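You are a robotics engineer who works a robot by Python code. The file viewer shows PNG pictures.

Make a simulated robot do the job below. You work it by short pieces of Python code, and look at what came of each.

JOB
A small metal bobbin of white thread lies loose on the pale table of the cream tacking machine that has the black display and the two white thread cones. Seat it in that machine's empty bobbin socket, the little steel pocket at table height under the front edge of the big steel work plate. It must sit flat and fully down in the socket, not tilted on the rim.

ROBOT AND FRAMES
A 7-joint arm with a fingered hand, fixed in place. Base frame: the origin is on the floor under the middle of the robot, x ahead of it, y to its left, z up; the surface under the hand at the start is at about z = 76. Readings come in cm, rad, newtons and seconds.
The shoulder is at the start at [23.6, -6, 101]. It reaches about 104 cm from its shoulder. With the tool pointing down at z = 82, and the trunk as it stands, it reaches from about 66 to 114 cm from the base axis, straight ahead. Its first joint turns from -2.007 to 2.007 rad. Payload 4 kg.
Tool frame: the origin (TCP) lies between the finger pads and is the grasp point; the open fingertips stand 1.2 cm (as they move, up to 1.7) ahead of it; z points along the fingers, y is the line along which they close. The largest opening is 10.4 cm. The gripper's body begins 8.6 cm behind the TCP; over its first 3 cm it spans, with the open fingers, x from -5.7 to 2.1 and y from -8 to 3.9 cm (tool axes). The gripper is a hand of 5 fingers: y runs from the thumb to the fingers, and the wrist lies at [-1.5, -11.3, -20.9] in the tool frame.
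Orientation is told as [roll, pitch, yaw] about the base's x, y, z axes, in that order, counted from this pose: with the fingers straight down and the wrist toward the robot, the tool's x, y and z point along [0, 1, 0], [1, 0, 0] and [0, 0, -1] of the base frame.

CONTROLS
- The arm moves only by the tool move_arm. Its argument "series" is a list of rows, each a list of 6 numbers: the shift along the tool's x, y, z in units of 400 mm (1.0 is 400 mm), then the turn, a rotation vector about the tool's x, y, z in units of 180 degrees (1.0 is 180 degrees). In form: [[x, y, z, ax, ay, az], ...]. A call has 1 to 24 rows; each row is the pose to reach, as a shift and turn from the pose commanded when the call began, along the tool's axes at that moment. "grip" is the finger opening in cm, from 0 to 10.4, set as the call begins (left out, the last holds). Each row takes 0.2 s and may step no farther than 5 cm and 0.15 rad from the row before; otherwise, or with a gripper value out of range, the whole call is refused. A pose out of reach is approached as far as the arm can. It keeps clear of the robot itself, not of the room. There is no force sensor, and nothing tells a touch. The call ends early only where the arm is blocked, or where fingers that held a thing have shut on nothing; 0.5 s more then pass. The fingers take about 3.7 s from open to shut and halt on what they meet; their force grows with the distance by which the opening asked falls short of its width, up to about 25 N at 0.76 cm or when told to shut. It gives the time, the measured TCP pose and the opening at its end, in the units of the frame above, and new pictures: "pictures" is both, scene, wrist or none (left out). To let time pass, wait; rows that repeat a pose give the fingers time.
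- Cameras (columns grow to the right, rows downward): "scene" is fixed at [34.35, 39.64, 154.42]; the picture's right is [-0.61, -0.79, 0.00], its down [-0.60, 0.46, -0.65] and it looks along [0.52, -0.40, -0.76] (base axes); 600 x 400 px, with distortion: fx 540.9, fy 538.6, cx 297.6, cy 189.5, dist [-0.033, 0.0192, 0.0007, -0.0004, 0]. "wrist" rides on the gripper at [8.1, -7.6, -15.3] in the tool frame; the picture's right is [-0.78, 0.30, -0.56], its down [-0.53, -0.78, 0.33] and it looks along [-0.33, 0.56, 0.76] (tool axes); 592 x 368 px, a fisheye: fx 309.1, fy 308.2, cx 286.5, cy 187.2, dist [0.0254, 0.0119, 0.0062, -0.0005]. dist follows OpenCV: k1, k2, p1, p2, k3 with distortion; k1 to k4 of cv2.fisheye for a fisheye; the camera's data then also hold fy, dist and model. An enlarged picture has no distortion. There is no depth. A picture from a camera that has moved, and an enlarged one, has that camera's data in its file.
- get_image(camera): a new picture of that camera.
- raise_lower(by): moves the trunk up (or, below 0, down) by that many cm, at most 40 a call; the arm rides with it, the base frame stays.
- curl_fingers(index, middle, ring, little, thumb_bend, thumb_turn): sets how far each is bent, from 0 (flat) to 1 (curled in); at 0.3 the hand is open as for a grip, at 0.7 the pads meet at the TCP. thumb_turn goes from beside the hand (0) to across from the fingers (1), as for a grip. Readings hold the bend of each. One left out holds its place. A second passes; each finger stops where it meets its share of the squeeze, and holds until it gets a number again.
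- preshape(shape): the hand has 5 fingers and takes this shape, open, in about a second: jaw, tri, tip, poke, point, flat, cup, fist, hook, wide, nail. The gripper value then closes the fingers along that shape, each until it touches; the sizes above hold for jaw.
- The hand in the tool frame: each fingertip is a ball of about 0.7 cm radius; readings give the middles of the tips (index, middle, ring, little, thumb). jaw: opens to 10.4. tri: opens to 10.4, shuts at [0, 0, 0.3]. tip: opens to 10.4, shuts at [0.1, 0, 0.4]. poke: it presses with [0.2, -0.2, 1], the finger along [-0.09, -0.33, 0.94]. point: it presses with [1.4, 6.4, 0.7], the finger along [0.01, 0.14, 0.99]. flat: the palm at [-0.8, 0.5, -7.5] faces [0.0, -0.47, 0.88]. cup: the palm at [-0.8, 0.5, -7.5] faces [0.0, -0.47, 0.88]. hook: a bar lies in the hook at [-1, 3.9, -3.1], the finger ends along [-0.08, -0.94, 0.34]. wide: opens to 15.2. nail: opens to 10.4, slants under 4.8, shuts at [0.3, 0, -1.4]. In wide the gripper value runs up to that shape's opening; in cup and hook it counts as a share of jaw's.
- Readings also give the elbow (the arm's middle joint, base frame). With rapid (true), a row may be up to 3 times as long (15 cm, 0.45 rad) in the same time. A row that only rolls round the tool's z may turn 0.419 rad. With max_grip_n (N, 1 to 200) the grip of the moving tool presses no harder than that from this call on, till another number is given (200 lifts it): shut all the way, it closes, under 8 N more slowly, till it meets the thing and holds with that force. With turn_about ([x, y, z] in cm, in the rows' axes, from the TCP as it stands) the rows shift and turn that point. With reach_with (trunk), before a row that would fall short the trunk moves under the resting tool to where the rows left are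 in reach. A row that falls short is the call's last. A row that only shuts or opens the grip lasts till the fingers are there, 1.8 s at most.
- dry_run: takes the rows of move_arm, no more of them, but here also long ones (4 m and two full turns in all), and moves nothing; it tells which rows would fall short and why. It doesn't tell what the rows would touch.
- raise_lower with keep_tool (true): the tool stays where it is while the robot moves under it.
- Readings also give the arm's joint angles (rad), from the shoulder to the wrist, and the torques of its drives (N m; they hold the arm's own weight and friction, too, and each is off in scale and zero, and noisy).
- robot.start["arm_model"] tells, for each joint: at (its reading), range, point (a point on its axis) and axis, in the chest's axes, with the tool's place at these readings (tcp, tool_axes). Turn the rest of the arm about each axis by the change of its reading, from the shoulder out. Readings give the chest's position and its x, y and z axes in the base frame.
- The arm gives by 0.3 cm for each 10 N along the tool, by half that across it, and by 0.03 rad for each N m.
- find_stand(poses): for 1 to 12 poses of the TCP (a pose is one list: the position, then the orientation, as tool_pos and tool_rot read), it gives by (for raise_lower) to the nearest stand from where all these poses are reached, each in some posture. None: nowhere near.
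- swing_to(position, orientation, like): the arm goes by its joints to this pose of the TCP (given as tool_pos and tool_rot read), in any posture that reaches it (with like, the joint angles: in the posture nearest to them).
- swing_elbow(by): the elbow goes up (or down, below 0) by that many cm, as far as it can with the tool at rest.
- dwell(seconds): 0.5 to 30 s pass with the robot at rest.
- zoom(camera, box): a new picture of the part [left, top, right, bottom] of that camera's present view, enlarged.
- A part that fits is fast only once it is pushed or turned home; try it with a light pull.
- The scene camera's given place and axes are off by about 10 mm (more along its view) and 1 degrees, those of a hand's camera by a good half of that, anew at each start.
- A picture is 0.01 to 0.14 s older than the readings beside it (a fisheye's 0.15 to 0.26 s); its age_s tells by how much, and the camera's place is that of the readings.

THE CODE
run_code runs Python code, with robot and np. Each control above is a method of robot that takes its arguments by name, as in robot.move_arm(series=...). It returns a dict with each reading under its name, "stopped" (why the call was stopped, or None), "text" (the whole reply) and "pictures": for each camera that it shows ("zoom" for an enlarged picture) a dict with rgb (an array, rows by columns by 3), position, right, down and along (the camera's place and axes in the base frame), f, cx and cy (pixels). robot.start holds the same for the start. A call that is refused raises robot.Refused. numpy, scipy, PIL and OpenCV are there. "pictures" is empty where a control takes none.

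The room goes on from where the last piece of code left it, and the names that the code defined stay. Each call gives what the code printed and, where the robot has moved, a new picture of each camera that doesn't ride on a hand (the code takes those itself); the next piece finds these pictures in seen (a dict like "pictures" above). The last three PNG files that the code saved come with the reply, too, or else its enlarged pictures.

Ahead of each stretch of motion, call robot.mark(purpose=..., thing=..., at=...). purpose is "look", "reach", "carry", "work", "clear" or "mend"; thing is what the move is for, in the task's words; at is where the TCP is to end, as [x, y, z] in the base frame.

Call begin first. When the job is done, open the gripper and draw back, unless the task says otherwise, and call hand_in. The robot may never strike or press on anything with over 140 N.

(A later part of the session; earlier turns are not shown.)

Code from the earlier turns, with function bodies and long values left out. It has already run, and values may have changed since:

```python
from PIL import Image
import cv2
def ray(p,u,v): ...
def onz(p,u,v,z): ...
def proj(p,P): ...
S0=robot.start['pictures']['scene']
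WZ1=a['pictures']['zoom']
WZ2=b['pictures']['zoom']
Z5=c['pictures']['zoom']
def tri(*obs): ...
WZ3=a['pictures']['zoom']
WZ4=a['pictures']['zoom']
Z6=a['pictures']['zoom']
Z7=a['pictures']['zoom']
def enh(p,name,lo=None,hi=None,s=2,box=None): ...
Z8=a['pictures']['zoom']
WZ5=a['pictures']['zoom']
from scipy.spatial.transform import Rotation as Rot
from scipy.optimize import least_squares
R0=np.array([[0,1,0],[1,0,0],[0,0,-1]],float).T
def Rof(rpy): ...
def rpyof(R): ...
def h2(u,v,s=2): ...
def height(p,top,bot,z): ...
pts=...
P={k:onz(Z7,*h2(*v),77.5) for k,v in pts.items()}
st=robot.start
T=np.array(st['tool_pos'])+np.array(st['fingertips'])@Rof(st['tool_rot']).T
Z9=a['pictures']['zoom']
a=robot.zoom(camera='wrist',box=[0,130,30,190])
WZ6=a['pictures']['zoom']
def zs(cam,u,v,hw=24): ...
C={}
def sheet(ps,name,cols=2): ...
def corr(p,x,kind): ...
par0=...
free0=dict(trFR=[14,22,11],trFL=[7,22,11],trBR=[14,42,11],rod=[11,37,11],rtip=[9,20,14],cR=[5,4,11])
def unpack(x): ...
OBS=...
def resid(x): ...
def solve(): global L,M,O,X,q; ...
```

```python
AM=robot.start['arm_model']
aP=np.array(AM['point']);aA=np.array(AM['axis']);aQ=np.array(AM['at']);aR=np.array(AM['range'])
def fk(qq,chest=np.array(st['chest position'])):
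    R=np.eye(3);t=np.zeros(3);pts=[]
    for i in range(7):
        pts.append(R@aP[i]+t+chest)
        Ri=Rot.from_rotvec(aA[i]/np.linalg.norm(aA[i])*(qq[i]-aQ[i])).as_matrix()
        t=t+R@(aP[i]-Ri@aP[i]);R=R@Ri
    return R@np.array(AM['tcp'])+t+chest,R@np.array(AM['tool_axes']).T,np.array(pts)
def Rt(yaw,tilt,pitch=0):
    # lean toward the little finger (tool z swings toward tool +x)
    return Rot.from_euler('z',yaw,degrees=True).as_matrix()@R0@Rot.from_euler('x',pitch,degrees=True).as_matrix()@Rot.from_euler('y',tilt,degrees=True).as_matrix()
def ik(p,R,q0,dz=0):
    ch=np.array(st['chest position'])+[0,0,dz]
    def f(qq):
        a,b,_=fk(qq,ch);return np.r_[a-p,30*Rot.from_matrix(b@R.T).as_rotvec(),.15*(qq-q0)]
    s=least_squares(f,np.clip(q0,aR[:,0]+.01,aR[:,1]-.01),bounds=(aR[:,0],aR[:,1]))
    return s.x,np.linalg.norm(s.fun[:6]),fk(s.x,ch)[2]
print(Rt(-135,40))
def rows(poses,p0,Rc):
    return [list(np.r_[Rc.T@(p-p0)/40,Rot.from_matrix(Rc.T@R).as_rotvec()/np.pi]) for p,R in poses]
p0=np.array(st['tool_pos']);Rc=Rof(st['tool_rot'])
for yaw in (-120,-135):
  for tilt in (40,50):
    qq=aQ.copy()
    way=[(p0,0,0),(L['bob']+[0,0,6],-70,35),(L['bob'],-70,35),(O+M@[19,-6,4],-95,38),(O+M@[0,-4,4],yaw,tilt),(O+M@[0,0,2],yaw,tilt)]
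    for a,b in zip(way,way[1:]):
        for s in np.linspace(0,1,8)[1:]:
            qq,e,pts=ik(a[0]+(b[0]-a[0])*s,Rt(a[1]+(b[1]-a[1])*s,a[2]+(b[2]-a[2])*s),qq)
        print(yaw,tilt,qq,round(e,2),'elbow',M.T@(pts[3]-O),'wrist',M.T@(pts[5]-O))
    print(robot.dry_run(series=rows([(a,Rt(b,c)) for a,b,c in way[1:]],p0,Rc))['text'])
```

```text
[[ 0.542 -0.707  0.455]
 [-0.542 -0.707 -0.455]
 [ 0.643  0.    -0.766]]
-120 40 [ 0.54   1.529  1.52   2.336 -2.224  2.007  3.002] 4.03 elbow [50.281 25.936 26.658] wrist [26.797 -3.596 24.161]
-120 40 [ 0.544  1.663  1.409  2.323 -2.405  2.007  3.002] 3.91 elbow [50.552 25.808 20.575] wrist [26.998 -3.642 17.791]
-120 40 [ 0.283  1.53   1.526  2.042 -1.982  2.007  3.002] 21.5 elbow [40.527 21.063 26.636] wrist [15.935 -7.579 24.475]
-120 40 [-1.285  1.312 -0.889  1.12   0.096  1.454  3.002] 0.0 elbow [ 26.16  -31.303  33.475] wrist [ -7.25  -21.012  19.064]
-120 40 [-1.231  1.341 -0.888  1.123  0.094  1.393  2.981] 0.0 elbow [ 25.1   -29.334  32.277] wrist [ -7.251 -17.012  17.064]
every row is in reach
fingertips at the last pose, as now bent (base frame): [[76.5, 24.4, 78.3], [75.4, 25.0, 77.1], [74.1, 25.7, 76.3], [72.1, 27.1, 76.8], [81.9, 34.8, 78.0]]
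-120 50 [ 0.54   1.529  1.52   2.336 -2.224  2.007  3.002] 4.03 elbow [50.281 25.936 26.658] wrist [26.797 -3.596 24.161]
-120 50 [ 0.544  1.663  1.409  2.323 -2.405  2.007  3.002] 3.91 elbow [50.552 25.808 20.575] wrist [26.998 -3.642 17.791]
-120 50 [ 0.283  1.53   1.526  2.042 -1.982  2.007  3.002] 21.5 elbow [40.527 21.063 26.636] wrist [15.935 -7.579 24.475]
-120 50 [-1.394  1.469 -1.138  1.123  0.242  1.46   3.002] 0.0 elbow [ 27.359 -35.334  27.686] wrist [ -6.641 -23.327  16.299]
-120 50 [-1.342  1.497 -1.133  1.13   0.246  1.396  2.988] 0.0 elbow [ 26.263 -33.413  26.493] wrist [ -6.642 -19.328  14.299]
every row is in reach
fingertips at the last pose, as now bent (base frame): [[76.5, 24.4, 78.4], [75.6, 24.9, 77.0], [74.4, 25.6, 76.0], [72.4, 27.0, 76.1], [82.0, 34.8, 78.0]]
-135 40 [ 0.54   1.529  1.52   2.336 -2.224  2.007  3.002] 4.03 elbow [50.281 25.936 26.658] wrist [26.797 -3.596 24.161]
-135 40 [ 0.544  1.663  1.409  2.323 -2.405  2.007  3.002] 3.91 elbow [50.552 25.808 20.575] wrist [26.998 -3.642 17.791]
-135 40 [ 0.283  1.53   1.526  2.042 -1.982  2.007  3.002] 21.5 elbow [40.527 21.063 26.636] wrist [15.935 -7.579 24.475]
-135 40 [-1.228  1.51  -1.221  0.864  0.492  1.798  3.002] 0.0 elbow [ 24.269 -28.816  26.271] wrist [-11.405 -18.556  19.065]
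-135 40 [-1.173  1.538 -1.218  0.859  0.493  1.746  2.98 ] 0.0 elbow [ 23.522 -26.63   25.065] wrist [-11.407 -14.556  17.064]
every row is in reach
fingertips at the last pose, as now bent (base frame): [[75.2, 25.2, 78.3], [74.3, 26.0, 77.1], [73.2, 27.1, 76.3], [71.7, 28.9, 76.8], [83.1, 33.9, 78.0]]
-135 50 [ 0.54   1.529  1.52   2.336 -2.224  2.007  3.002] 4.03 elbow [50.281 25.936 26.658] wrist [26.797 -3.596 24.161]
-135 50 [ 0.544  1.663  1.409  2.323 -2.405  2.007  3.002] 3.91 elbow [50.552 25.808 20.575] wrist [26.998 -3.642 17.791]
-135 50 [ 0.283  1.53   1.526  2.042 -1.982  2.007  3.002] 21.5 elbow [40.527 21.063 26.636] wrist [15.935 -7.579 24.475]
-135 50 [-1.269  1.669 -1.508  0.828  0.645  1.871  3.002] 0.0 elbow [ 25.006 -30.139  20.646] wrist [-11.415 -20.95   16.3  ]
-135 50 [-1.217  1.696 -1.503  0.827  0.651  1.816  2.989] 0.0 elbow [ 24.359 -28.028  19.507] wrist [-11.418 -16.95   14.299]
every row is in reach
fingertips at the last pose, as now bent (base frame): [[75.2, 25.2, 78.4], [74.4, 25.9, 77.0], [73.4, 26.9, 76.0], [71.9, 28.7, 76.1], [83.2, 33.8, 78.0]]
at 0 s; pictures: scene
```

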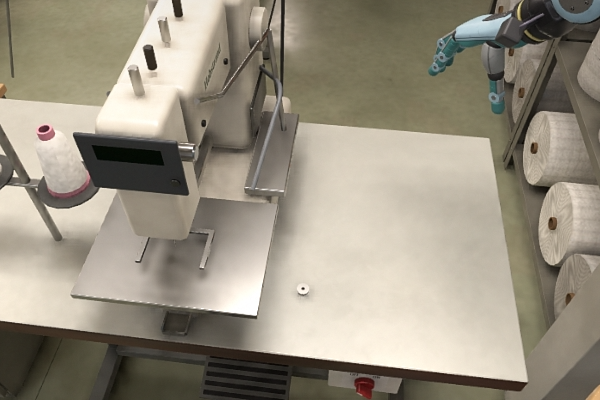

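```python
def sols(p,R,dz=0,n=40,seed=0):
    rng=np.random.default_rng(seed);out=[];ch=np.array(st['chest position'])+[0,0,dz]
    for q1 in np.linspace(-1.8,1.8,13):
        got=[]
        for k in range(6):
            x0=rng.uniform(aR[1:,0],aR[1:,1])
            def f(x):
                a,b,_=fk(np.r_[q1,x],ch);return np.r_[a-p,30*Rot.from_matrix(b@R.T).as_rotvec()]
            s=least_squares(f,x0,bounds=(aR[1:,0],aR[1:,1]),max_nfev=30)
            if s.cost<1e-3 and not any(np.allclose(s.x,g,atol=.02) for g in got):
                got.append(s.x);qq=np.r_[q1,s.x];out.append(qq)
                print('  ',qq,'margin %.2f'%min((qq-aR[:,0]).min(),(aR[:,1]-qq).min()),'elbow',fk(qq,ch)[2][3].round(0))
    return out
for nm,p,yaw,tilt in (('pick',L['bob'],-45,35),('pick',L['bob'],-80,35),('place',O+[0,0,2],-130,42)):
    print(nm,yaw,tilt);sols(p,Rt(yaw,tilt))
```

```text
pick -45 35
   [-1.5    1.465 -1.253  2.46   2.607  0.838 -0.419] margin 0.11 elbow [ 30.  36. 104.]
   [-1.5    1.465 -1.253  2.46  -0.534 -0.838  2.722] margin 0.11 elbow [ 30.  36. 104.]
   [-1.2    0.967 -0.845  2.46   0.015 -0.661  1.815] margin 0.11 elbow [ 40.  27. 123.]
   [-0.9    0.782 -0.5    2.46  -2.805  0.719 -1.829] margin 0.06 elbow [ 45.  18. 129.]
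   [-0.9    0.782 -0.499  2.46   0.337 -0.719  1.313] margin 0.11 elbow [ 45.  18. 129.]
   [-0.6    0.711 -0.168  2.46   0.511 -0.818  1.002] margin 0.11 elbow [ 49.  11. 131.]
   [-0.3    0.71   0.16   2.46   0.617 -0.933  0.766] margin 0.11 elbow [ 53.   4. 131.]
   [-0.3    0.71   0.16   2.46  -2.525  0.933 -2.376] margin 0.11 elbow [ 53.   4. 131.]
   [-0.     0.779  0.492  2.46   0.687 -1.076  0.544] margin 0.11 elbow [ 56.  -4. 129.]
   [ 0.3    0.96   0.836  2.46  -2.423  1.284 -2.861] margin 0.11 elbow [ 59. -14. 123.]
   [ 0.3    0.96   0.836  2.46   0.719 -1.284  0.281] margin 0.11 elbow [ 59. -14. 123.]
   [ 0.6    1.444  1.241  2.46   0.63  -1.674 -0.197] margin 0.11 elbow [ 61. -27. 105.]
pick -80 35
   [-1.5    1.169 -1.048  2.254 -2.446 -0.106 -1.356] margin 0.31 elbow [ 30.  34. 116.]
   [-1.2    0.875 -0.648  2.254  1.729 -0.377  0.617] margin 0.31 elbow [ 38.  25. 126.]
   [-0.9    0.763 -0.292  2.254 -1.552  0.647 -2.475] margin 0.31 elbow [ 44.  18. 129.]
   [-0.6    0.739  0.054  2.254  1.514 -0.875  0.66 ] margin 0.31 elbow [ 49.  12. 130.]
   [-0.3    0.787  0.402  2.254 -1.698  1.108 -2.507] margin 0.31 elbow [ 54.   5. 128.]
   [-0.3    0.787  0.402  2.254  1.444 -1.109  0.634] margin 0.31 elbow [ 54.   5. 128.]
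   [-0.     0.939  0.766  2.254  1.354 -1.406  0.58 ] margin 0.31 elbow [ 60.  -3. 124.]
   [-0.     0.939  0.766  2.254 -1.788  1.406 -2.561] margin 0.31 elbow [ 60.  -3. 124.]
   [ 0.3    1.357  1.204  2.254 -2.006  1.929 -2.737] margin 0.08 elbow [ 65. -15. 109.]
   [ 0.3    1.358  1.204  2.254  1.135 -1.93   0.404] margin 0.08 elbow [ 65. -15. 109.]
place -130 42
   [-0.9    1.247 -0.2    0.951 -0.45   1.643 -2.859] margin 0.14 elbow [ 50.  26. 111.]
   [-0.6    1.293  0.51   0.95   2.133 -1.862  0.528] margin 0.15 elbow [ 57.  19. 109.]
at 0 s; pictures: none, as the robot has not moved
```

```python
robot.mark(purpose='reach',thing='bobbin',at=[float(a) for a in L['bob']])
r=robot.preshape(shape='tip');print(r['text'])
Z10=robot.zoom(camera='scene',box=[410,0,600,125])['pictures']['zoom'];enh(Z10,'h.png',0,255)
WZ7=robot.zoom(camera='wrist',box=[220,110,480,368])['pictures']['zoom'];enh(WZ7,'hw.png',0,255,s=1.5)
```

```text
time: 0.9
tool_pos: [70.86, -20.61, 104.87]
tool_rot: [0.002, 0.002, 0.0]
finger_gap: 10.34
shape: tip
bend: [0.31, 0.9, 0.92, 0.92, 0.3, 0.97]
fingertips: [[-0.05, 5.83, 0.29], [-0.91, -0.3, -4.36], [-2.5, -0.85, -4.96], [-3.61, -0.92, -5.56], [0.03, -5.88, 0.13]]
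joint angles: [1.772, 0.335, 1.574, 2.115, -0.382, 0.415, -0.003]
joint torques: [-0.39, -6.72, 3.56, -8.49, 0.07, -0.91, 0.02]
elbow: [24.55, -20.41, 141.13]
trunk travel left (down, up): [-54.5, 36.5]
chest position: [23.68, -0.01, 101.03]
chest axes: [[1.0, 0.0, -0.0008], [0.0, 1.0, 0.0006], [0.0008, -0.0006, 1.0]]
at 1 s; pictures: scene, h.png, hw.png
```

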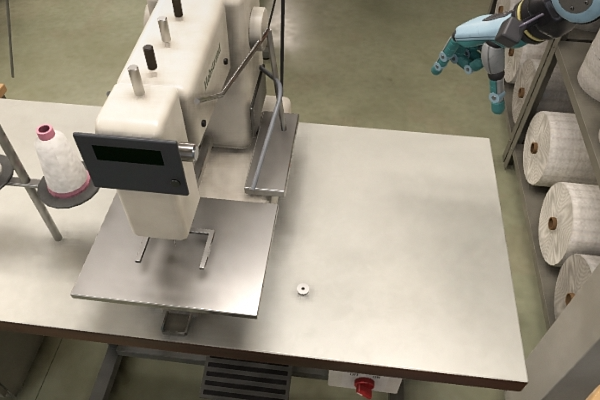

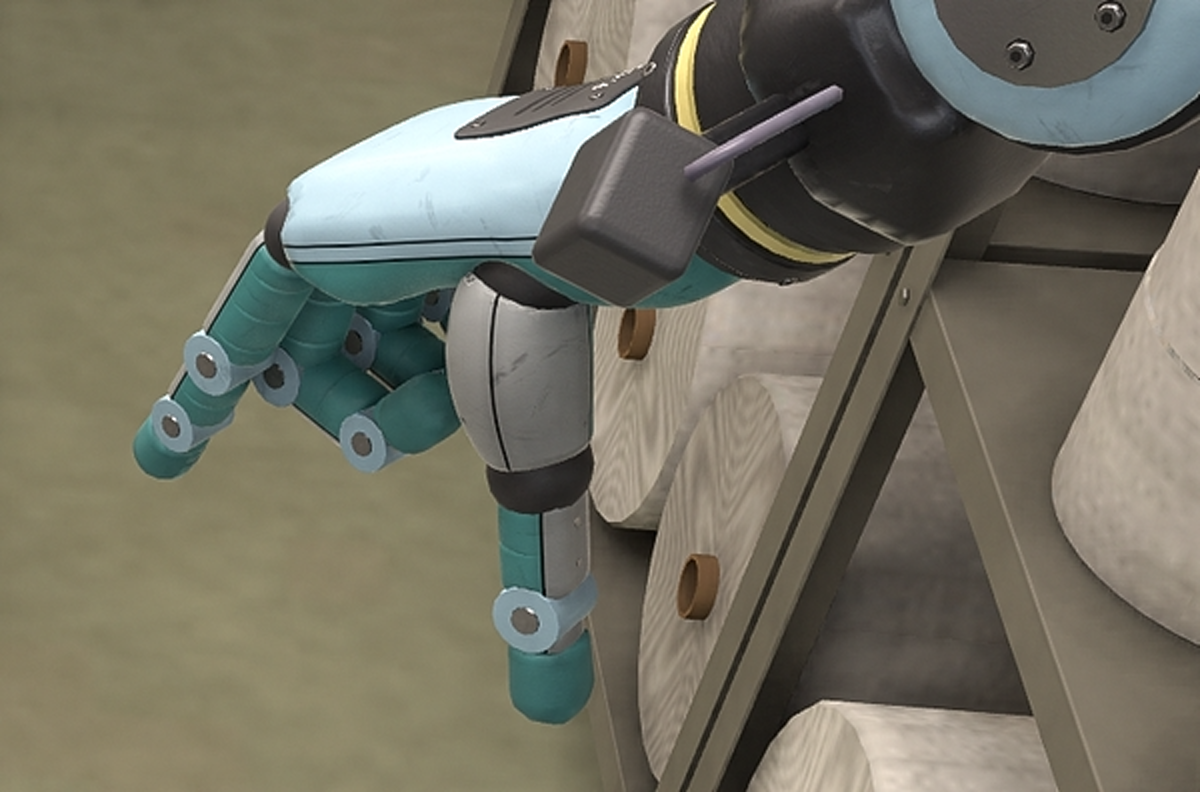

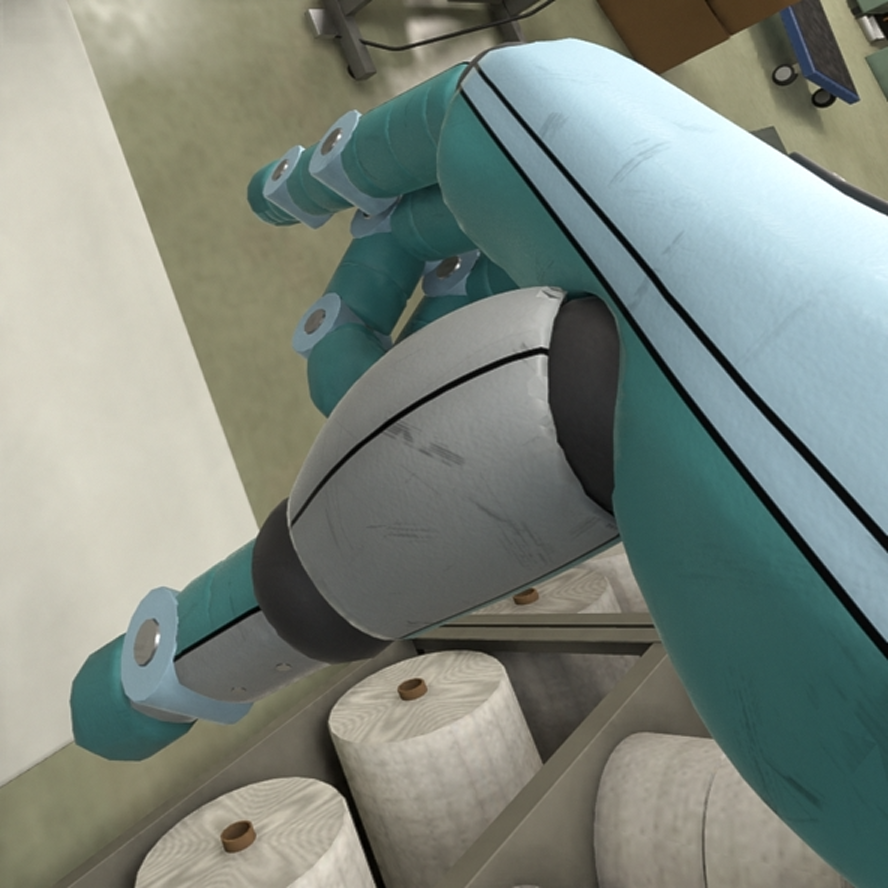

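```python
pT=np.array(r['tool_pos']);RT=Rof(r['tool_rot'])
for k,(a,b) in dict(mDIP=((362,442),(316,321)),mPIP=((274,377),(370,207)),rPIP=((353,341),(448,267)),iPIP=((206,364),(332,141)),iDIP=((170,426),(281,169)),tIP=((526,620),(147,641)),iMCP=((283,248),(473,62)),tBase=((498,297),(548,350)),tMCP=((510,470),(291,524))).items():
    Xp,e=tri((corr(Z10,X,'s'),*h2(*a)),(corr(WZ7,X,'w'),*h2(*b,1.5)))
    print(k,RT.T@(Xp-pT),e)
Sc=corr(S0,X,'s')
def onplane(p,uv,axis,val):
    o,d=ray(p,*uv);o=M.T@(o-O);d=M.T@d;return o+d*(val-o[axis])/d[axis]
Z6c=corr(Z6,X,'s')
print('needle',onplane(Z6c,(309,367),0,0),'head bottom front',onplane(Z6c,(281,355),0,0),'head top front',onplane(Z6c,(228,150),0,0))
for nm,uv in dict(dBL=(161,264),dBR=(335,279),dTL=(127,167),dTR=(315,182),rodend=(350,110)).items():
    print(nm,[onplane(Z6c,uv,1,v).round(1) for v in (-2,0,2,4)])
pre=L['bob']+M@[2,-2,10]
qp,e,pts=ik(pre,Rt(-48,36),np.array([-.5,.7,0,2.45,.6,-.85,.9]));print(qp,e)
for s in np.linspace(0,1,11):
    a,b,pts=fk(aQ+(qp-aQ)*s)
    print(round(s,1),'tcp',(M.T@(a-O)).round(0),'cam',(M.T@(a+b@[8.5,-8,-16]-O)).round(0),'wrist',(M.T@(pts[5]-O)).round(0),'elbow',(M.T@(pts[3]-O)).round(0))
```

```text
mDIP [ 0.655  0.248 -3.486] [0.14, 0.14]
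mPIP [ 0.263  3.251 -3.554] [0.2, 0.2]
rPIP [-1.093  2.25  -4.545] [0.2, 0.2]
iPIP [ 1.442  4.318 -3.595] [0.0, 0.0]
iDIP [ 1.078  5.17  -1.168] [0.01, 0.01]
tIP [ 0.955 -5.393 -1.817] [0.03, 0.03]
iMCP [ 2.331  2.428 -8.154] [0.05, 0.05]
tBase [ 2.409 -3.118 -9.879] [0.08, 0.08]
tMCP [ 1.448 -4.056 -5.451] [0.07, 0.07]
needle [ 0.     6.594 13.023] head bottom front [ 0.     2.92  19.767] head top front [-0.     4.529 39.304]
dBL [array([-3. , -2. , 35.5]), array([-4.5,  0. , 33. ]), array([-6. ,  2. , 30.5]), array([-7.5,  4. , 28.1])]
dBR [array([ 8. , -2. , 35.6]), array([ 7.1,  0. , 33.2]), array([ 6.2,  2. , 30.7]), array([ 5.3,  4. , 28.2])]
dTL [array([-2.5, -2. , 43.6]), array([-4. ,  0. , 41.6]), array([-5.5,  2. , 39.6]), array([-6.9,  4. , 37.6])]
dTR [array([ 8.1, -2. , 43.7]), array([ 7.2,  0. , 41.7]), array([ 6.3,  2. , 39.7]), array([ 5.4,  4. , 37.7])]
rodend [array([10.8, -2. , 48.9]), array([10.1,  0. , 47.2]), array([ 9.3,  2. , 45.5]), array([ 8.6,  4. , 43.8])]
[-0.554  0.384 -0.049  2.55   0.814 -0.702  0.698] 0.001049483737715593
0.0 tcp [41. 29. 29.] cam [41. 18. 45.] wrist [50. 22. 50.] elbow [74. -3. 65.]
0.1 tcp [36. 26. 26.] cam [37. 16. 43.] wrist [47. 21. 47.] elbow [72. -1. 65.]
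0.2 tcp [31. 23. 24.] cam [33. 15. 41.] wrist [44. 19. 43.] elbow [69.  1. 65.]
0.3 tcp [27. 20. 21.] cam [30. 13. 39.] wrist [41. 17. 40.] elbow [66.  2. 64.]
0.4 tcp [23. 17. 18.] cam [27. 11. 37.] wrist [38. 14. 37.] elbow [62.  3. 64.]
0.5 tcp [21. 14. 16.] cam [25.  9. 35.] wrist [36. 11. 35.] elbow [59.  3. 64.]
0.6 tcp [20. 11. 14.] cam [23.  7. 33.] wrist [35.  8. 32.] elbow [55.  2. 64.]
0.7 tcp [19.  9. 12.] cam [22.  5. 31.] wrist [34.  4. 30.] elbow [52. -0. 63.]
0.8 tcp [20.  8. 11.] cam [22.  3. 30.] wrist [33.  1. 29.] elbow [49. -3. 63.]
0.9 tcp [20.  7. 10.] cam [22.  0. 29.] wrist [34. -2. 28.] elbow [47. -6. 63.]
1.0 tcp [21.  6. 11.] cam [23. -2. 29.] wrist [34. -6. 27.] elbow [ 45. -10.  63.]
at 1 s; pictures: none, as the robot has not moved
```

```python
def handpts(gap):
    g=gap/2+.68;a=np.clip((10.4-gap)/8.3,0,1.1)
    segs=[([0,g,.4],[.2,5.2-2.5*a,-1.1+.2*a],.8),([.2,5.2-2.5*a,-1.1+.2*a],[.5,4.3-1.0*a,-3.6+.2*a],1.0),([.5,4.3-a,-3.5],[1.2,2.6,-7.8],1.1),
      ([0,-g,.3],[0,-5.4+2.9*a,-1.8+.2*a],.9),([0,-5.4+2.9*a,-1.7],[.3,-4.1+1.2*a,-5.4],1.1),([.5,-3.8+.9*a,-6.5],[.9,-3.1,-9.5],1.55),
      ([1,2.3,-8.3],[-4.5,1.5,-8.6],1.5),([.6,1,-9.5],[.3,-6,-14],2),([-4,1,-9.5],[-3.5,-6,-14],2),([-1.5,-6,-14],[-1.5,-11.3,-20.9],4.2),
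      ([-.4,.2,-3.5],[-.7,3.2,-3.6],1),([-2.3,-.5,-4],[-2.2,2.3,-4.5],1),([-4,-.7,-5],[-4.3,1.5,-5.3],1),([8.7,-8.6,-16.7],[9.5,-10,-18.5],2.8)]
    P=[];Rr=[]
    for a_,b_,r_ in segs:
        for s in np.linspace(0,1,6):P.append(np.array(a_)*(1-s)+np.array(b_)*s);Rr.append(r_)
    return np.array(P),np.array(Rr)
def boxes():
    return dict(plate=([q['pu0'],q['pv0'],q['ph']-.85],[q['pu1'],q['pv1'],q['ph']]),block=([-2.95,1.7,0],[2.95,20,9.5]),tray=([7,20,0],[15.5,42,12.3]),head=([-5.5,2.5,17],[5.5,40,42]),disp=([-6.5,0,29],[8.5,5,42]),rods=([7,17,12],[13,42,50]),rod2=([7,0,38],[12,40,52]))
def clear(p,R,gap):
    P,Rr=handpts(gap);Q=(p+P@R.T-O)@M;out={}
    for k,(lo,hi) in boxes().items():
        out[k]=round(float((np.linalg.norm(Q-np.clip(Q,lo,hi),axis=1)-Rr).min()),2)
    out['table']=round(float((Q[:,2]-Rr).min()),2)
    return out
pre=L['bob']+M@[1.0,1.0,10];Rpre=Rt(-50,38)
qp,e,pts=ik(pre,Rpre,np.array([-.5,.7,0,2.45,.6,-.85,.9]));print(qp,e)
for s in np.linspace(0,1,11):
    a,b,pts=fk(aQ+(qp-aQ)*s)
    print(round(s,1),'tcp',(M.T@(a-O)).round(0),clear(a,b,10.4))
print(ik(L['bob'],Rpre,qp)[:2])
```

```text
[-0.506  0.415 -0.07   2.507  0.749 -0.701  0.749] 0.0007942489206332504
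0.0 tcp [41. 29. 29.] {'plate': 32.66, 'block': 40.83, 'tray': 26.49, 'head': 30.98, 'disp': 32.38, 'rods': 23.48, 'rod2': 25.46, 'table': 27.93}
0.1 tcp [36. 27. 26.] {'plate': 26.28, 'block': 34.29, 'tray': 20.54, 'head': 25.53, 'disp': 28.32, 'rods': 18.03, 'rod2': 21.3, 'table': 25.11}
0.2 tcp [31. 24. 24.] {'plate': 20.44, 'block': 28.39, 'tray': 15.29, 'head': 20.92, 'disp': 24.48, 'rods': 13.42, 'rod2': 18.17, 'table': 22.52}
0.3 tcp [27. 21. 21.] {'plate': 15.17, 'block': 23.26, 'tray': 10.71, 'head': 17.22, 'disp': 20.95, 'rods': 9.72, 'rod2': 15.67, 'table': 19.75}
0.4 tcp [24. 18. 19.] {'plate': 10.53, 'block': 19.09, 'tray': 6.77, 'head': 14.45, 'disp': 17.74, 'rods': 6.95, 'rod2': 12.82, 'table': 16.96}
0.5 tcp [22. 16. 16.] {'plate': 6.7, 'block': 16.13, 'tray': 3.58, 'head': 12.75, 'disp': 14.99, 'rods': 5.11, 'rod2': 10.68, 'table': 14.25}
0.6 tcp [20. 14. 14.] {'plate': 4.12, 'block': 14.55, 'tray': 1.9, 'head': 12.42, 'disp': 12.82, 'rods': 4.18, 'rod2': 9.56, 'table': 11.82}
0.7 tcp [19. 12. 12.] {'plate': 3.23, 'block': 14.14, 'tray': 2.67, 'head': 12.96, 'disp': 11.4, 'rods': 4.21, 'rod2': 9.05, 'table': 9.92}
0.8 tcp [19. 11. 11.] {'plate': 3.65, 'block': 14.62, 'tray': 3.82, 'head': 13.85, 'disp': 10.86, 'rods': 5.11, 'rod2': 9.18, 'table': 8.81}
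0.9 tcp [20. 10. 10.] {'plate': 4.65, 'block': 15.62, 'tray': 4.96, 'head': 14.02, 'disp': 11.02, 'rods': 6.15, 'rod2': 9.7, 'table': 8.71}
1.0 tcp [20.  9. 11.] {'plate': 4.9, 'block': 15.85, 'tray': 6.14, 'head': 14.61, 'disp': 11.7, 'rods': 7.17, 'rod2': 10.39, 'table': 9.76}
(array([-0.489,  0.724, -0.008,  2.46 ,  0.647, -0.919,  0.953]), np.float64(0.000767072805342132))
at 1 s; pictures: none, as the robot has not moved
```

```python
def vis(p,R,target,gap=3.4):
    P,Rr=handpts(gap);Q=p+P@R.T;d=Sc['position']-target;d/=np.linalg.norm(d)
    e=Q-target;return (np.linalg.norm(e-np.outer(e@d,d),axis=1)-Rr)
for yaw in (-40,-45,-50,-55,-60,-70,-80,-90):
    v=vis(L['bob'],Rt(yaw,38),L['bob']);print(yaw,v.reshape(-1,6).min(1).round(1))
for off,yaw,tilt in (([3,1,14],-48,30),([4,2,14],-45,28),([3.5,3,13],-45,32),([3,2,16],-48,34),([4,3,15],-42,30)):
    pre=L['bob']+M@off;Rpre=Rt(yaw,tilt)
    qp,e,pts=ik(pre,Rpre,np.array([-.5,.6,0,2.45,.6,-.8,.8]))
    cs=[clear(*fk(aQ+(qp-aQ)*s)[:2],10.4) for s in np.linspace(0,1,21)]
    print(off,yaw,tilt,qp,round(e,3),{k:min(c[k] for c in cs) for k in cs[0]})
```

```text
-40 [1.1 2.1 3.8 1.2 1.  2.  5.6 5.1 7.6 5.5 1.8 3.3 5.2 1. ]
-45 [1.1 2.1 3.7 1.1 0.9 1.7 5.4 4.8 7.4 5.  1.8 3.2 5.1 0.3]
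-50 [ 1.1  2.1  3.7  1.1  0.9  1.4  5.3  4.5  7.2  4.4  1.7  3.1  5.  -0.5]
-55 [ 1.1  2.2  3.7  1.1  0.8  1.1  5.1  4.   7.   3.8  1.6  3.   4.9 -1.2]
-60 [ 1.1  2.2  3.7  1.1  0.7  0.9  4.9  3.6  6.7  3.3  1.5  2.9  4.8 -1.6]
-70 [ 1.2  2.2  3.6  1.2  0.6  0.3  4.5  2.5  6.   2.2  1.2  2.7  4.6 -0.6]
-80 [ 1.3  2.2  3.5  1.3  0.4 -0.1  4.   1.5  5.1  1.3  1.   2.4  4.3  0.8]
-90 [ 1.3  2.2  3.3  1.4  0.4 -0.3  3.4  0.5  4.4  0.7  0.7  2.2  4.1  2.4]
[3, 1, 14] -48 30 [-0.535  0.251 -0.121  2.484  1.061 -0.512  0.287] 0.003 {'plate': 5.87, 'block': 15.88, 'tray': 3.74, 'head': 12.74, 'disp': 10.82, 'rods': 5.06, 'rod2': 7.82, 'table': 12.99}
[4, 2, 14] -45 28 [-0.525  0.237 -0.171  2.49   0.976 -0.455  0.265] 0.003 {'plate': 6.76, 'block': 17.06, 'tray': 4.49, 'head': 14.13, 'disp': 11.74, 'rods': 6.41, 'rod2': 8.73, 'table': 12.84}
[3.5, 3, 13] -45 32 [-0.465  0.284 -0.147  2.506  0.722 -0.509  0.531] 0.001 {'plate': 6.53, 'block': 17.22, 'tray': 4.45, 'head': 14.81, 'disp': 12.52, 'rods': 6.84, 'rod2': 9.82, 'table': 11.64}
[3, 2, 16] -48 34 [-0.502  0.209 -0.127  2.496  0.945 -0.504  0.389] 0.002 {'plate': 7.27, 'block': 16.92, 'tray': 4.66, 'head': 13.35, 'disp': 11.97, 'rods': 5.78, 'rod2': 8.74, 'table': 14.65}
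[4, 3, 15] -42 30 [-0.479  0.215 -0.186  2.495  0.764 -0.421  0.393] 0.002 {'plate': 7.77, 'block': 18.1, 'tray': 5.35, 'head': 15.12, 'disp': 12.9, 'rods': 7.42, 'rod2': 9.83, 'table': 13.51}
at 1 s; pictures: none, as the robot has not moved
```

```python
pre=L['bob']+M@[4,3,15];Rpre=Rt(-42,30)
qp,e,pts=ik(pre,Rpre,np.array([-.5,.6,0,2.45,.6,-.8,.8]))
robot.mark(purpose='reach',thing='bobbin',at=[float(a) for a in pre])
r=robot.swing_to(position=[float(a) for a in pre],orientation=[float(a) for a in rpyof(Rpre)],like=[float(a) for a in qp]);print(r['text'])
r1=r
W1=robot.get_image(camera='wrist')['pictures']['wrist'];enh(W1,'w.png',0,255)
```

```text
time: 7.3
tool_pos: [70.68, 4.93, 91.95]
tool_rot: [0.517, -0.001, -0.73]
finger_gap: 10.39
shape: tip
bend: [0.3, 0.93, 0.95, 0.96, 0.3, 0.97]
fingertips: [[-0.02, 5.85, 0.2], [-0.88, -0.32, -4.66], [-2.51, -0.72, -5.49], [-3.59, -0.77, -6.29], [-0.05, -5.99, 0.25]]
joint angles: [-0.443, 0.204, -0.147, 2.494, 0.799, -0.421, 0.349]
joint torques: [-0.37, -12.9, -0.9, -5.34, -0.01, -0.9, -0.01]
elbow: [35.22, -1.16, 141.7]
trunk travel left (down, up): [-54.5, 36.5]
chest position: [23.68, 0.04, 101.0]
chest axes: [[1.0, 0.0, -0.0009], [0.0, 1.0, 0.0001], [0.0009, -0.0001, 1.0]]
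at 7 s; pictures: scene, w.png
```

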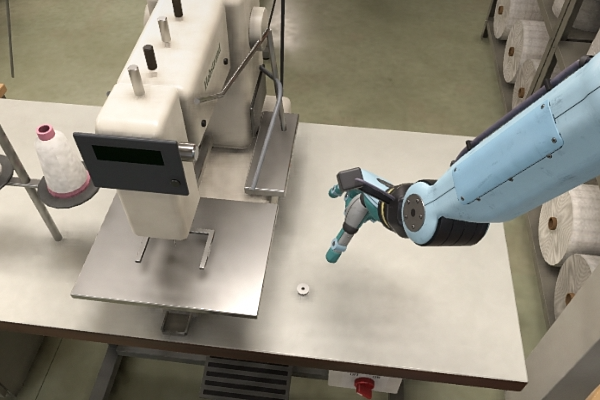

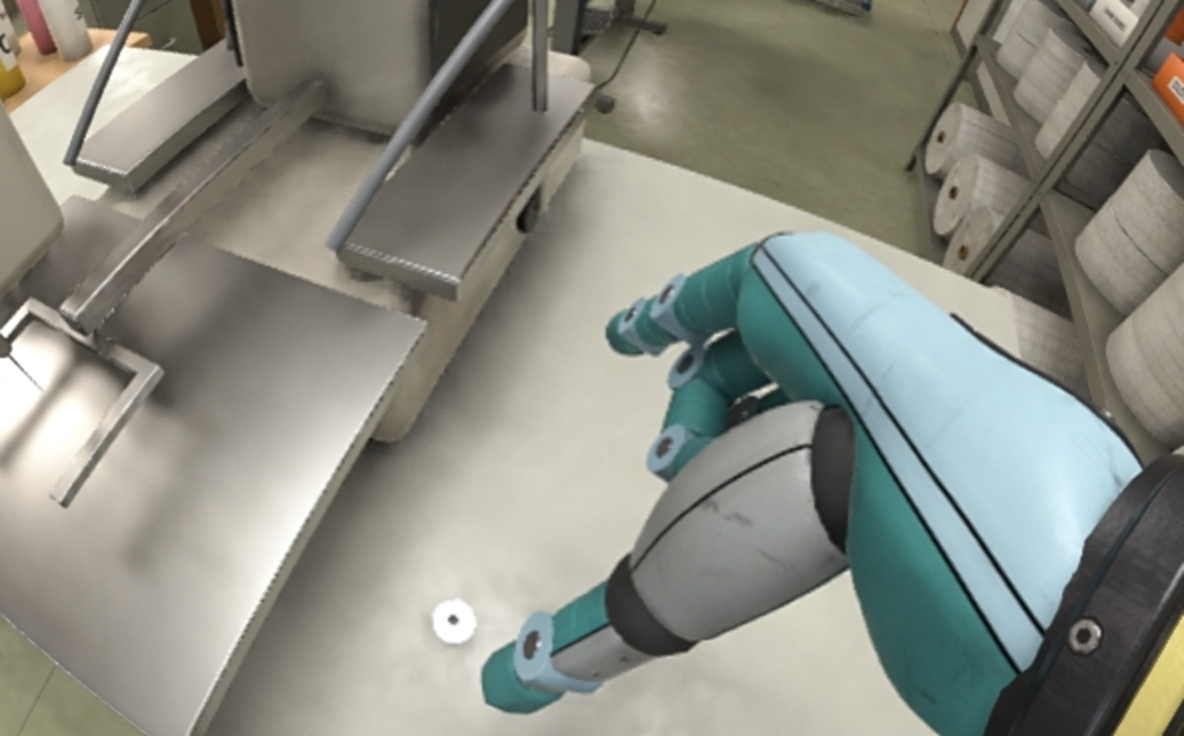

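```python
def zpt(base,kind,P,hw=24):
    u,v=proj(corr(base,X,kind),P)[0]
    return zs('scene' if kind=='s' else 'wrist',u,v,hw)
def marked(p,kind,Ps,col=(255,0,0)):
    q_=dict(p);im=p['rgb'].copy()
    for u,v in proj(corr(p,X,kind),Ps):
        cv2.drawMarker(im,(int(round(u)),int(round(v))),col,cv2.MARKER_CROSS,9,1)
    q_['rgb']=im;return q_
D={}
for k in ('bob','pBR','trFR','pFR'):
    D[k]=zpt(W1,'w',L[k],24 if k!='pFR' else 50);print(k,proj(corr(D[k],X,'w'),L[k]))
sheet([marked(D[k],'w',L[k]) for k in D],'s1.png')
def tips(r): return np.array(r['tool_pos'])+np.array(r['fingertips'])@Rof(r['tool_rot']).T
T1=tips(r1)
E=[zpt(S0,'s',T1[0]),zpt(S0,'s',T1[4])];sheet([marked(e,'s',T1[[0,4]]) for e in E],'s2.png')
F=[zpt(W1,'w',T1[0],36),zpt(W1,'w',T1[4],36)];sheet([marked(e,'w',T1[[0,4]]) for e in F],'s3.png')
print([e['f'] for e in E+F])
```

```text
bob [[310.651 289.36 ]]
pBR [[305.996 302.448]]
trFR [[306.714 300.954]]
pFR [[290.723 541.625]]
[6650.2, 6650.2, 2208.4, 1980.7]
at 7 s; pictures: s1.png, s2.png, s3.png
```

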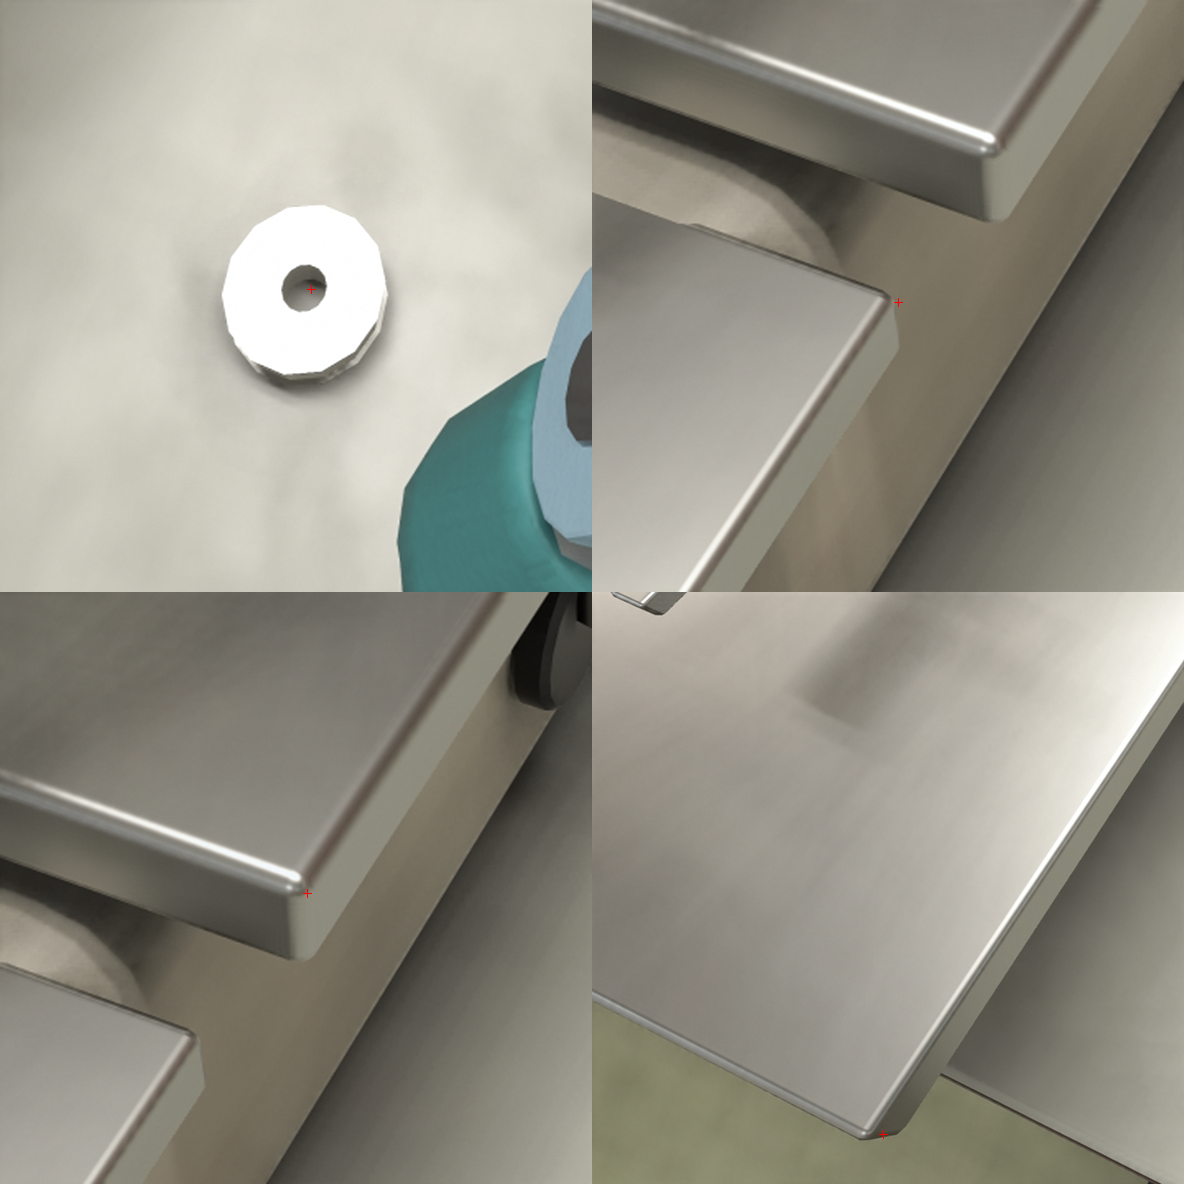

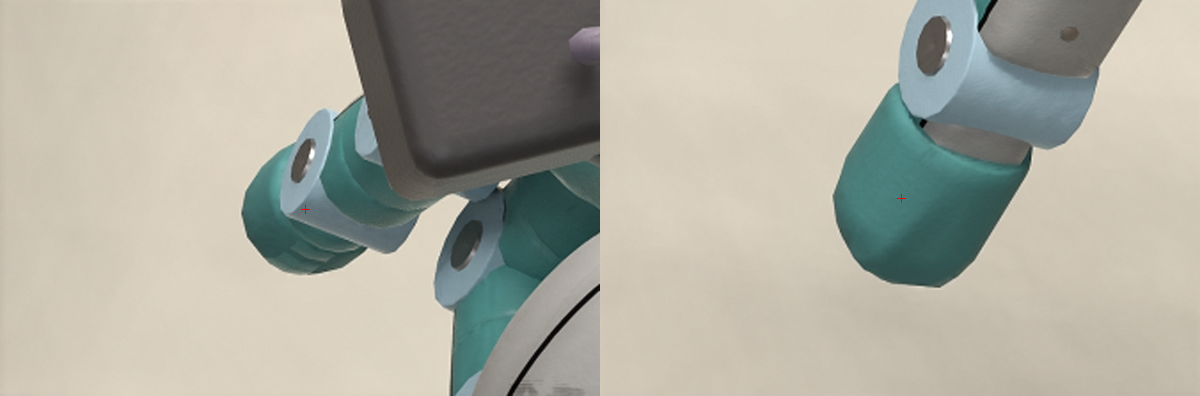

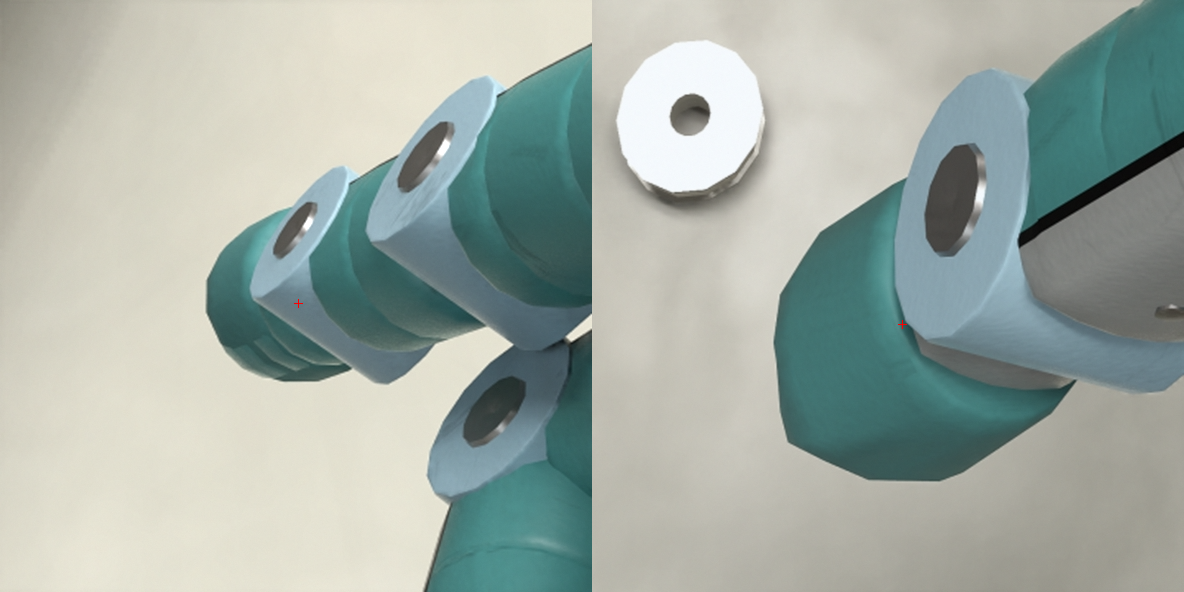

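```python
OBS+=[('w',D['bob'],(304,288),'bob',.0015),('w',D['pBR'],(889-592,298),'pBR',.002),('w',D['trFR'],(298,890-592),'trFR',.002),('w',D['pFR'],(864-592,1136-592),'pFR',.002),
('s',E[0],(304,211),T1[0],.001),('s',E[1],(312,205),T1[4],.0012),('w',F[0],(290,297),T1[0],.005),('w',F[1],(912-592,340),T1[4],.008)]
solve()
def Rcur(r): return Rof(r['tool_rot'])
from scipy.spatial.transform import Slerp
cmd=[pre.copy(),Rpre.copy()]
def go(poses,**kw):
    global cmd
    rr=robot.move_arm(series=[[float(a) for a in row] for row in rows(poses,*cmd)],**kw)
    cmd=[np.array(poses[-1][0]),np.array(poses[-1][1])]
    print(rr['text']);print('err',M.T@(np.array(rr['tool_pos'])-cmd[0]),Rot.from_matrix(Rcur(rr)@cmd[1].T).as_rotvec())
    return rr
def line(p,R,n,ease=True):
    sl=Slerp([0,1],Rot.from_matrix([cmd[1],R]));out=[]
    for i in range(1,n+1):
        s=i/n
        if ease:s=s*s*(3-2*s)
        out.append((cmd[0]+(p-cmd[0])*s,sl(s).as_matrix()))
    return out
Rpick=Rt(-44,37)
tg=L['bob']+[0,0,2.3]-Rpick@[0,0,.5]
path=line(tg,Rpick,12)
print([clear(*pp,10.4-.55*i) for i,pp in enumerate(path)][-5:])
print(robot.dry_run(series=rows(path,*cmd))['text'])
```

```text
cost 9.67142768832371 scene [-0.386 -1.492 -0.555  0.009  0.006  0.007] wrist [-0.287  0.496  0.782  0.005  0.001  0.001]
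{'ox': (79.18, 0.14), 'oy': (29.68, 0.11), 'oz': (76.0, 0.25), 'ang': (-0.79, 0.0), 'pu0': (-13.85, 0.09), 'pu1': (13.94, 0.08), 'pv0': (-1.99, 0.07), 'pv1': (18.8, 0.11), 'ph': (9.98, 0.13), 'tu': (54.83, 0.24), 'tv0': (-3.01, 0.06), 'tv1': (50.62, 0.23), 'pw': (1.8, 0.01), 'pd': (1.7, 0.01), 'wh': (0.9, 0.04), 'bu': (19.4, 0.09), 'bv': (8.51, 0.05), 'bh': (0.9, 0.03), 'tl0': (-24.71, 0.15), 'tl1': (-50.29, 0.28), 'tw0': (20.09, 0.21), 'tw1': (16.84, 0.18)}
bob [71.48   9.943 76.898]
[]
[{'plate': 6.14, 'block': 16.6, 'tray': 7.53, 'head': 15.21, 'disp': 12.54, 'rods': 8.78, 'rod2': 13.12, 'table': 5.65}, {'plate': 6.2, 'block': 16.23, 'tray': 7.79, 'head': 15.06, 'disp': 12.65, 'rods': 9.25, 'rod2': 13.92, 'table': 4.38}, {'plate': 6.39, 'block': 15.93, 'tray': 7.96, 'head': 14.94, 'disp': 12.8, 'rods': 9.55, 'rod2': 14.6, 'table': 3.37}, {'plate': 6.56, 'block': 15.73, 'tray': 8.14, 'head': 14.86, 'disp': 12.92, 'rods': 9.81, 'rod2': 15.08, 'table': 2.7}, {'plate': 6.62, 'block': 15.66, 'tray': 8.3, 'head': 14.84, 'disp': 12.97, 'rods': 9.93, 'rod2': 15.25, 'table': 2.46}]
every row is in reach
fingertips at the last pose, as now bent (base frame): [[75.5, 5.8, 79.4], [68.6, 7.4, 82.8], [67.0, 6.5, 82.5], [66.1, 5.5, 82.4], [67.0, 14.0, 79.4]]
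at 7 s; pictures: scene
```

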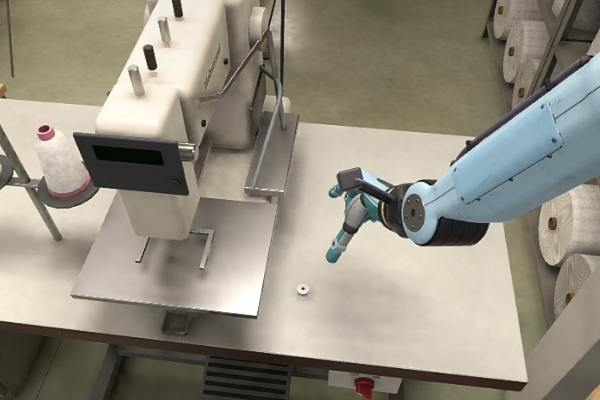

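```python
tg=L['bob']+[0,0,1.8]-Rpick@[0,0,.5]
robot.mark(purpose='reach',thing='bobbin',at=[float(a) for a in tg])
r2=go(line(tg,Rpick,12),grip=3.2)
def look(r,target,hw=60,hs=36):
    Tt=tips(r)
    Wf=robot.get_image(camera='wrist')['pictures']['wrist']
    a=zpt(Wf,'w',target,hw);b=zpt(S0,'s',target,hs)
    Ps=[Tt[0],Tt[4],target]
    enh(Wf,'w.png',0,255);enh(marked(a,'w',Ps),'a.png',0,255);enh(marked(b,'s',Ps),'b.png',0,255)
    print('tips',(Tt[[0,4]]-O)@M)
    print('pred w',proj(corr(a,X,'w'),Ps)*2+.5,'pred s',proj(corr(b,X,'s'),Ps)*2+.5,a['f'],b['f'])
    return Wf,a,b
W2,A2,B2=look(r2,L['bob'])
```

```text
time: 10.0
tool_pos: [71.19, 9.75, 79.17]
tool_rot: [0.648, -0.004, -0.77]
finger_gap: 3.26
shape: tip
bend: [0.57, 0.93, 0.95, 0.96, 0.57, 1.0]
fingertips: [[0.06, 2.22, 0.39], [-0.94, -0.38, -4.61], [-2.51, -0.72, -5.49], [-3.59, -0.77, -6.29], [0.06, -2.42, 0.33]]
joint angles: [-0.422, 0.642, 0.014, 2.496, 0.536, -0.883, 0.883]
joint torques: [-0.44, -18.11, -0.11, -1.68, 0.1, -1.18, 0.05]
elbow: [49.88, 5.65, 132.59]
joints allow a turn about the tool's z of: [0.698, -5.411]
trunk travel left (down, up): [-54.5, 36.5]
chest position: [23.78, 0.03, 100.88]
chest axes: [[1.0, 0.0, -0.001], [0.0, 1.0, -0.0001], [0.001, 0.0001, 1.0]]
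err [ 0.041 -0.074  0.072] [-0.001 -0.004 -0.002]
tips [[19.426 10.657  2.905]
 [19.533  6.018  2.934]]
pred w [[689.249 162.268]
 [478.713 807.259]
 [593.653 567.155]] pred s [[644.463 119.647]
 [602.014 518.772]
 [616.242 404.736]] 1418.7 4425.5
at 10 s; pictures: scene, w.png, a.png, b.png
```

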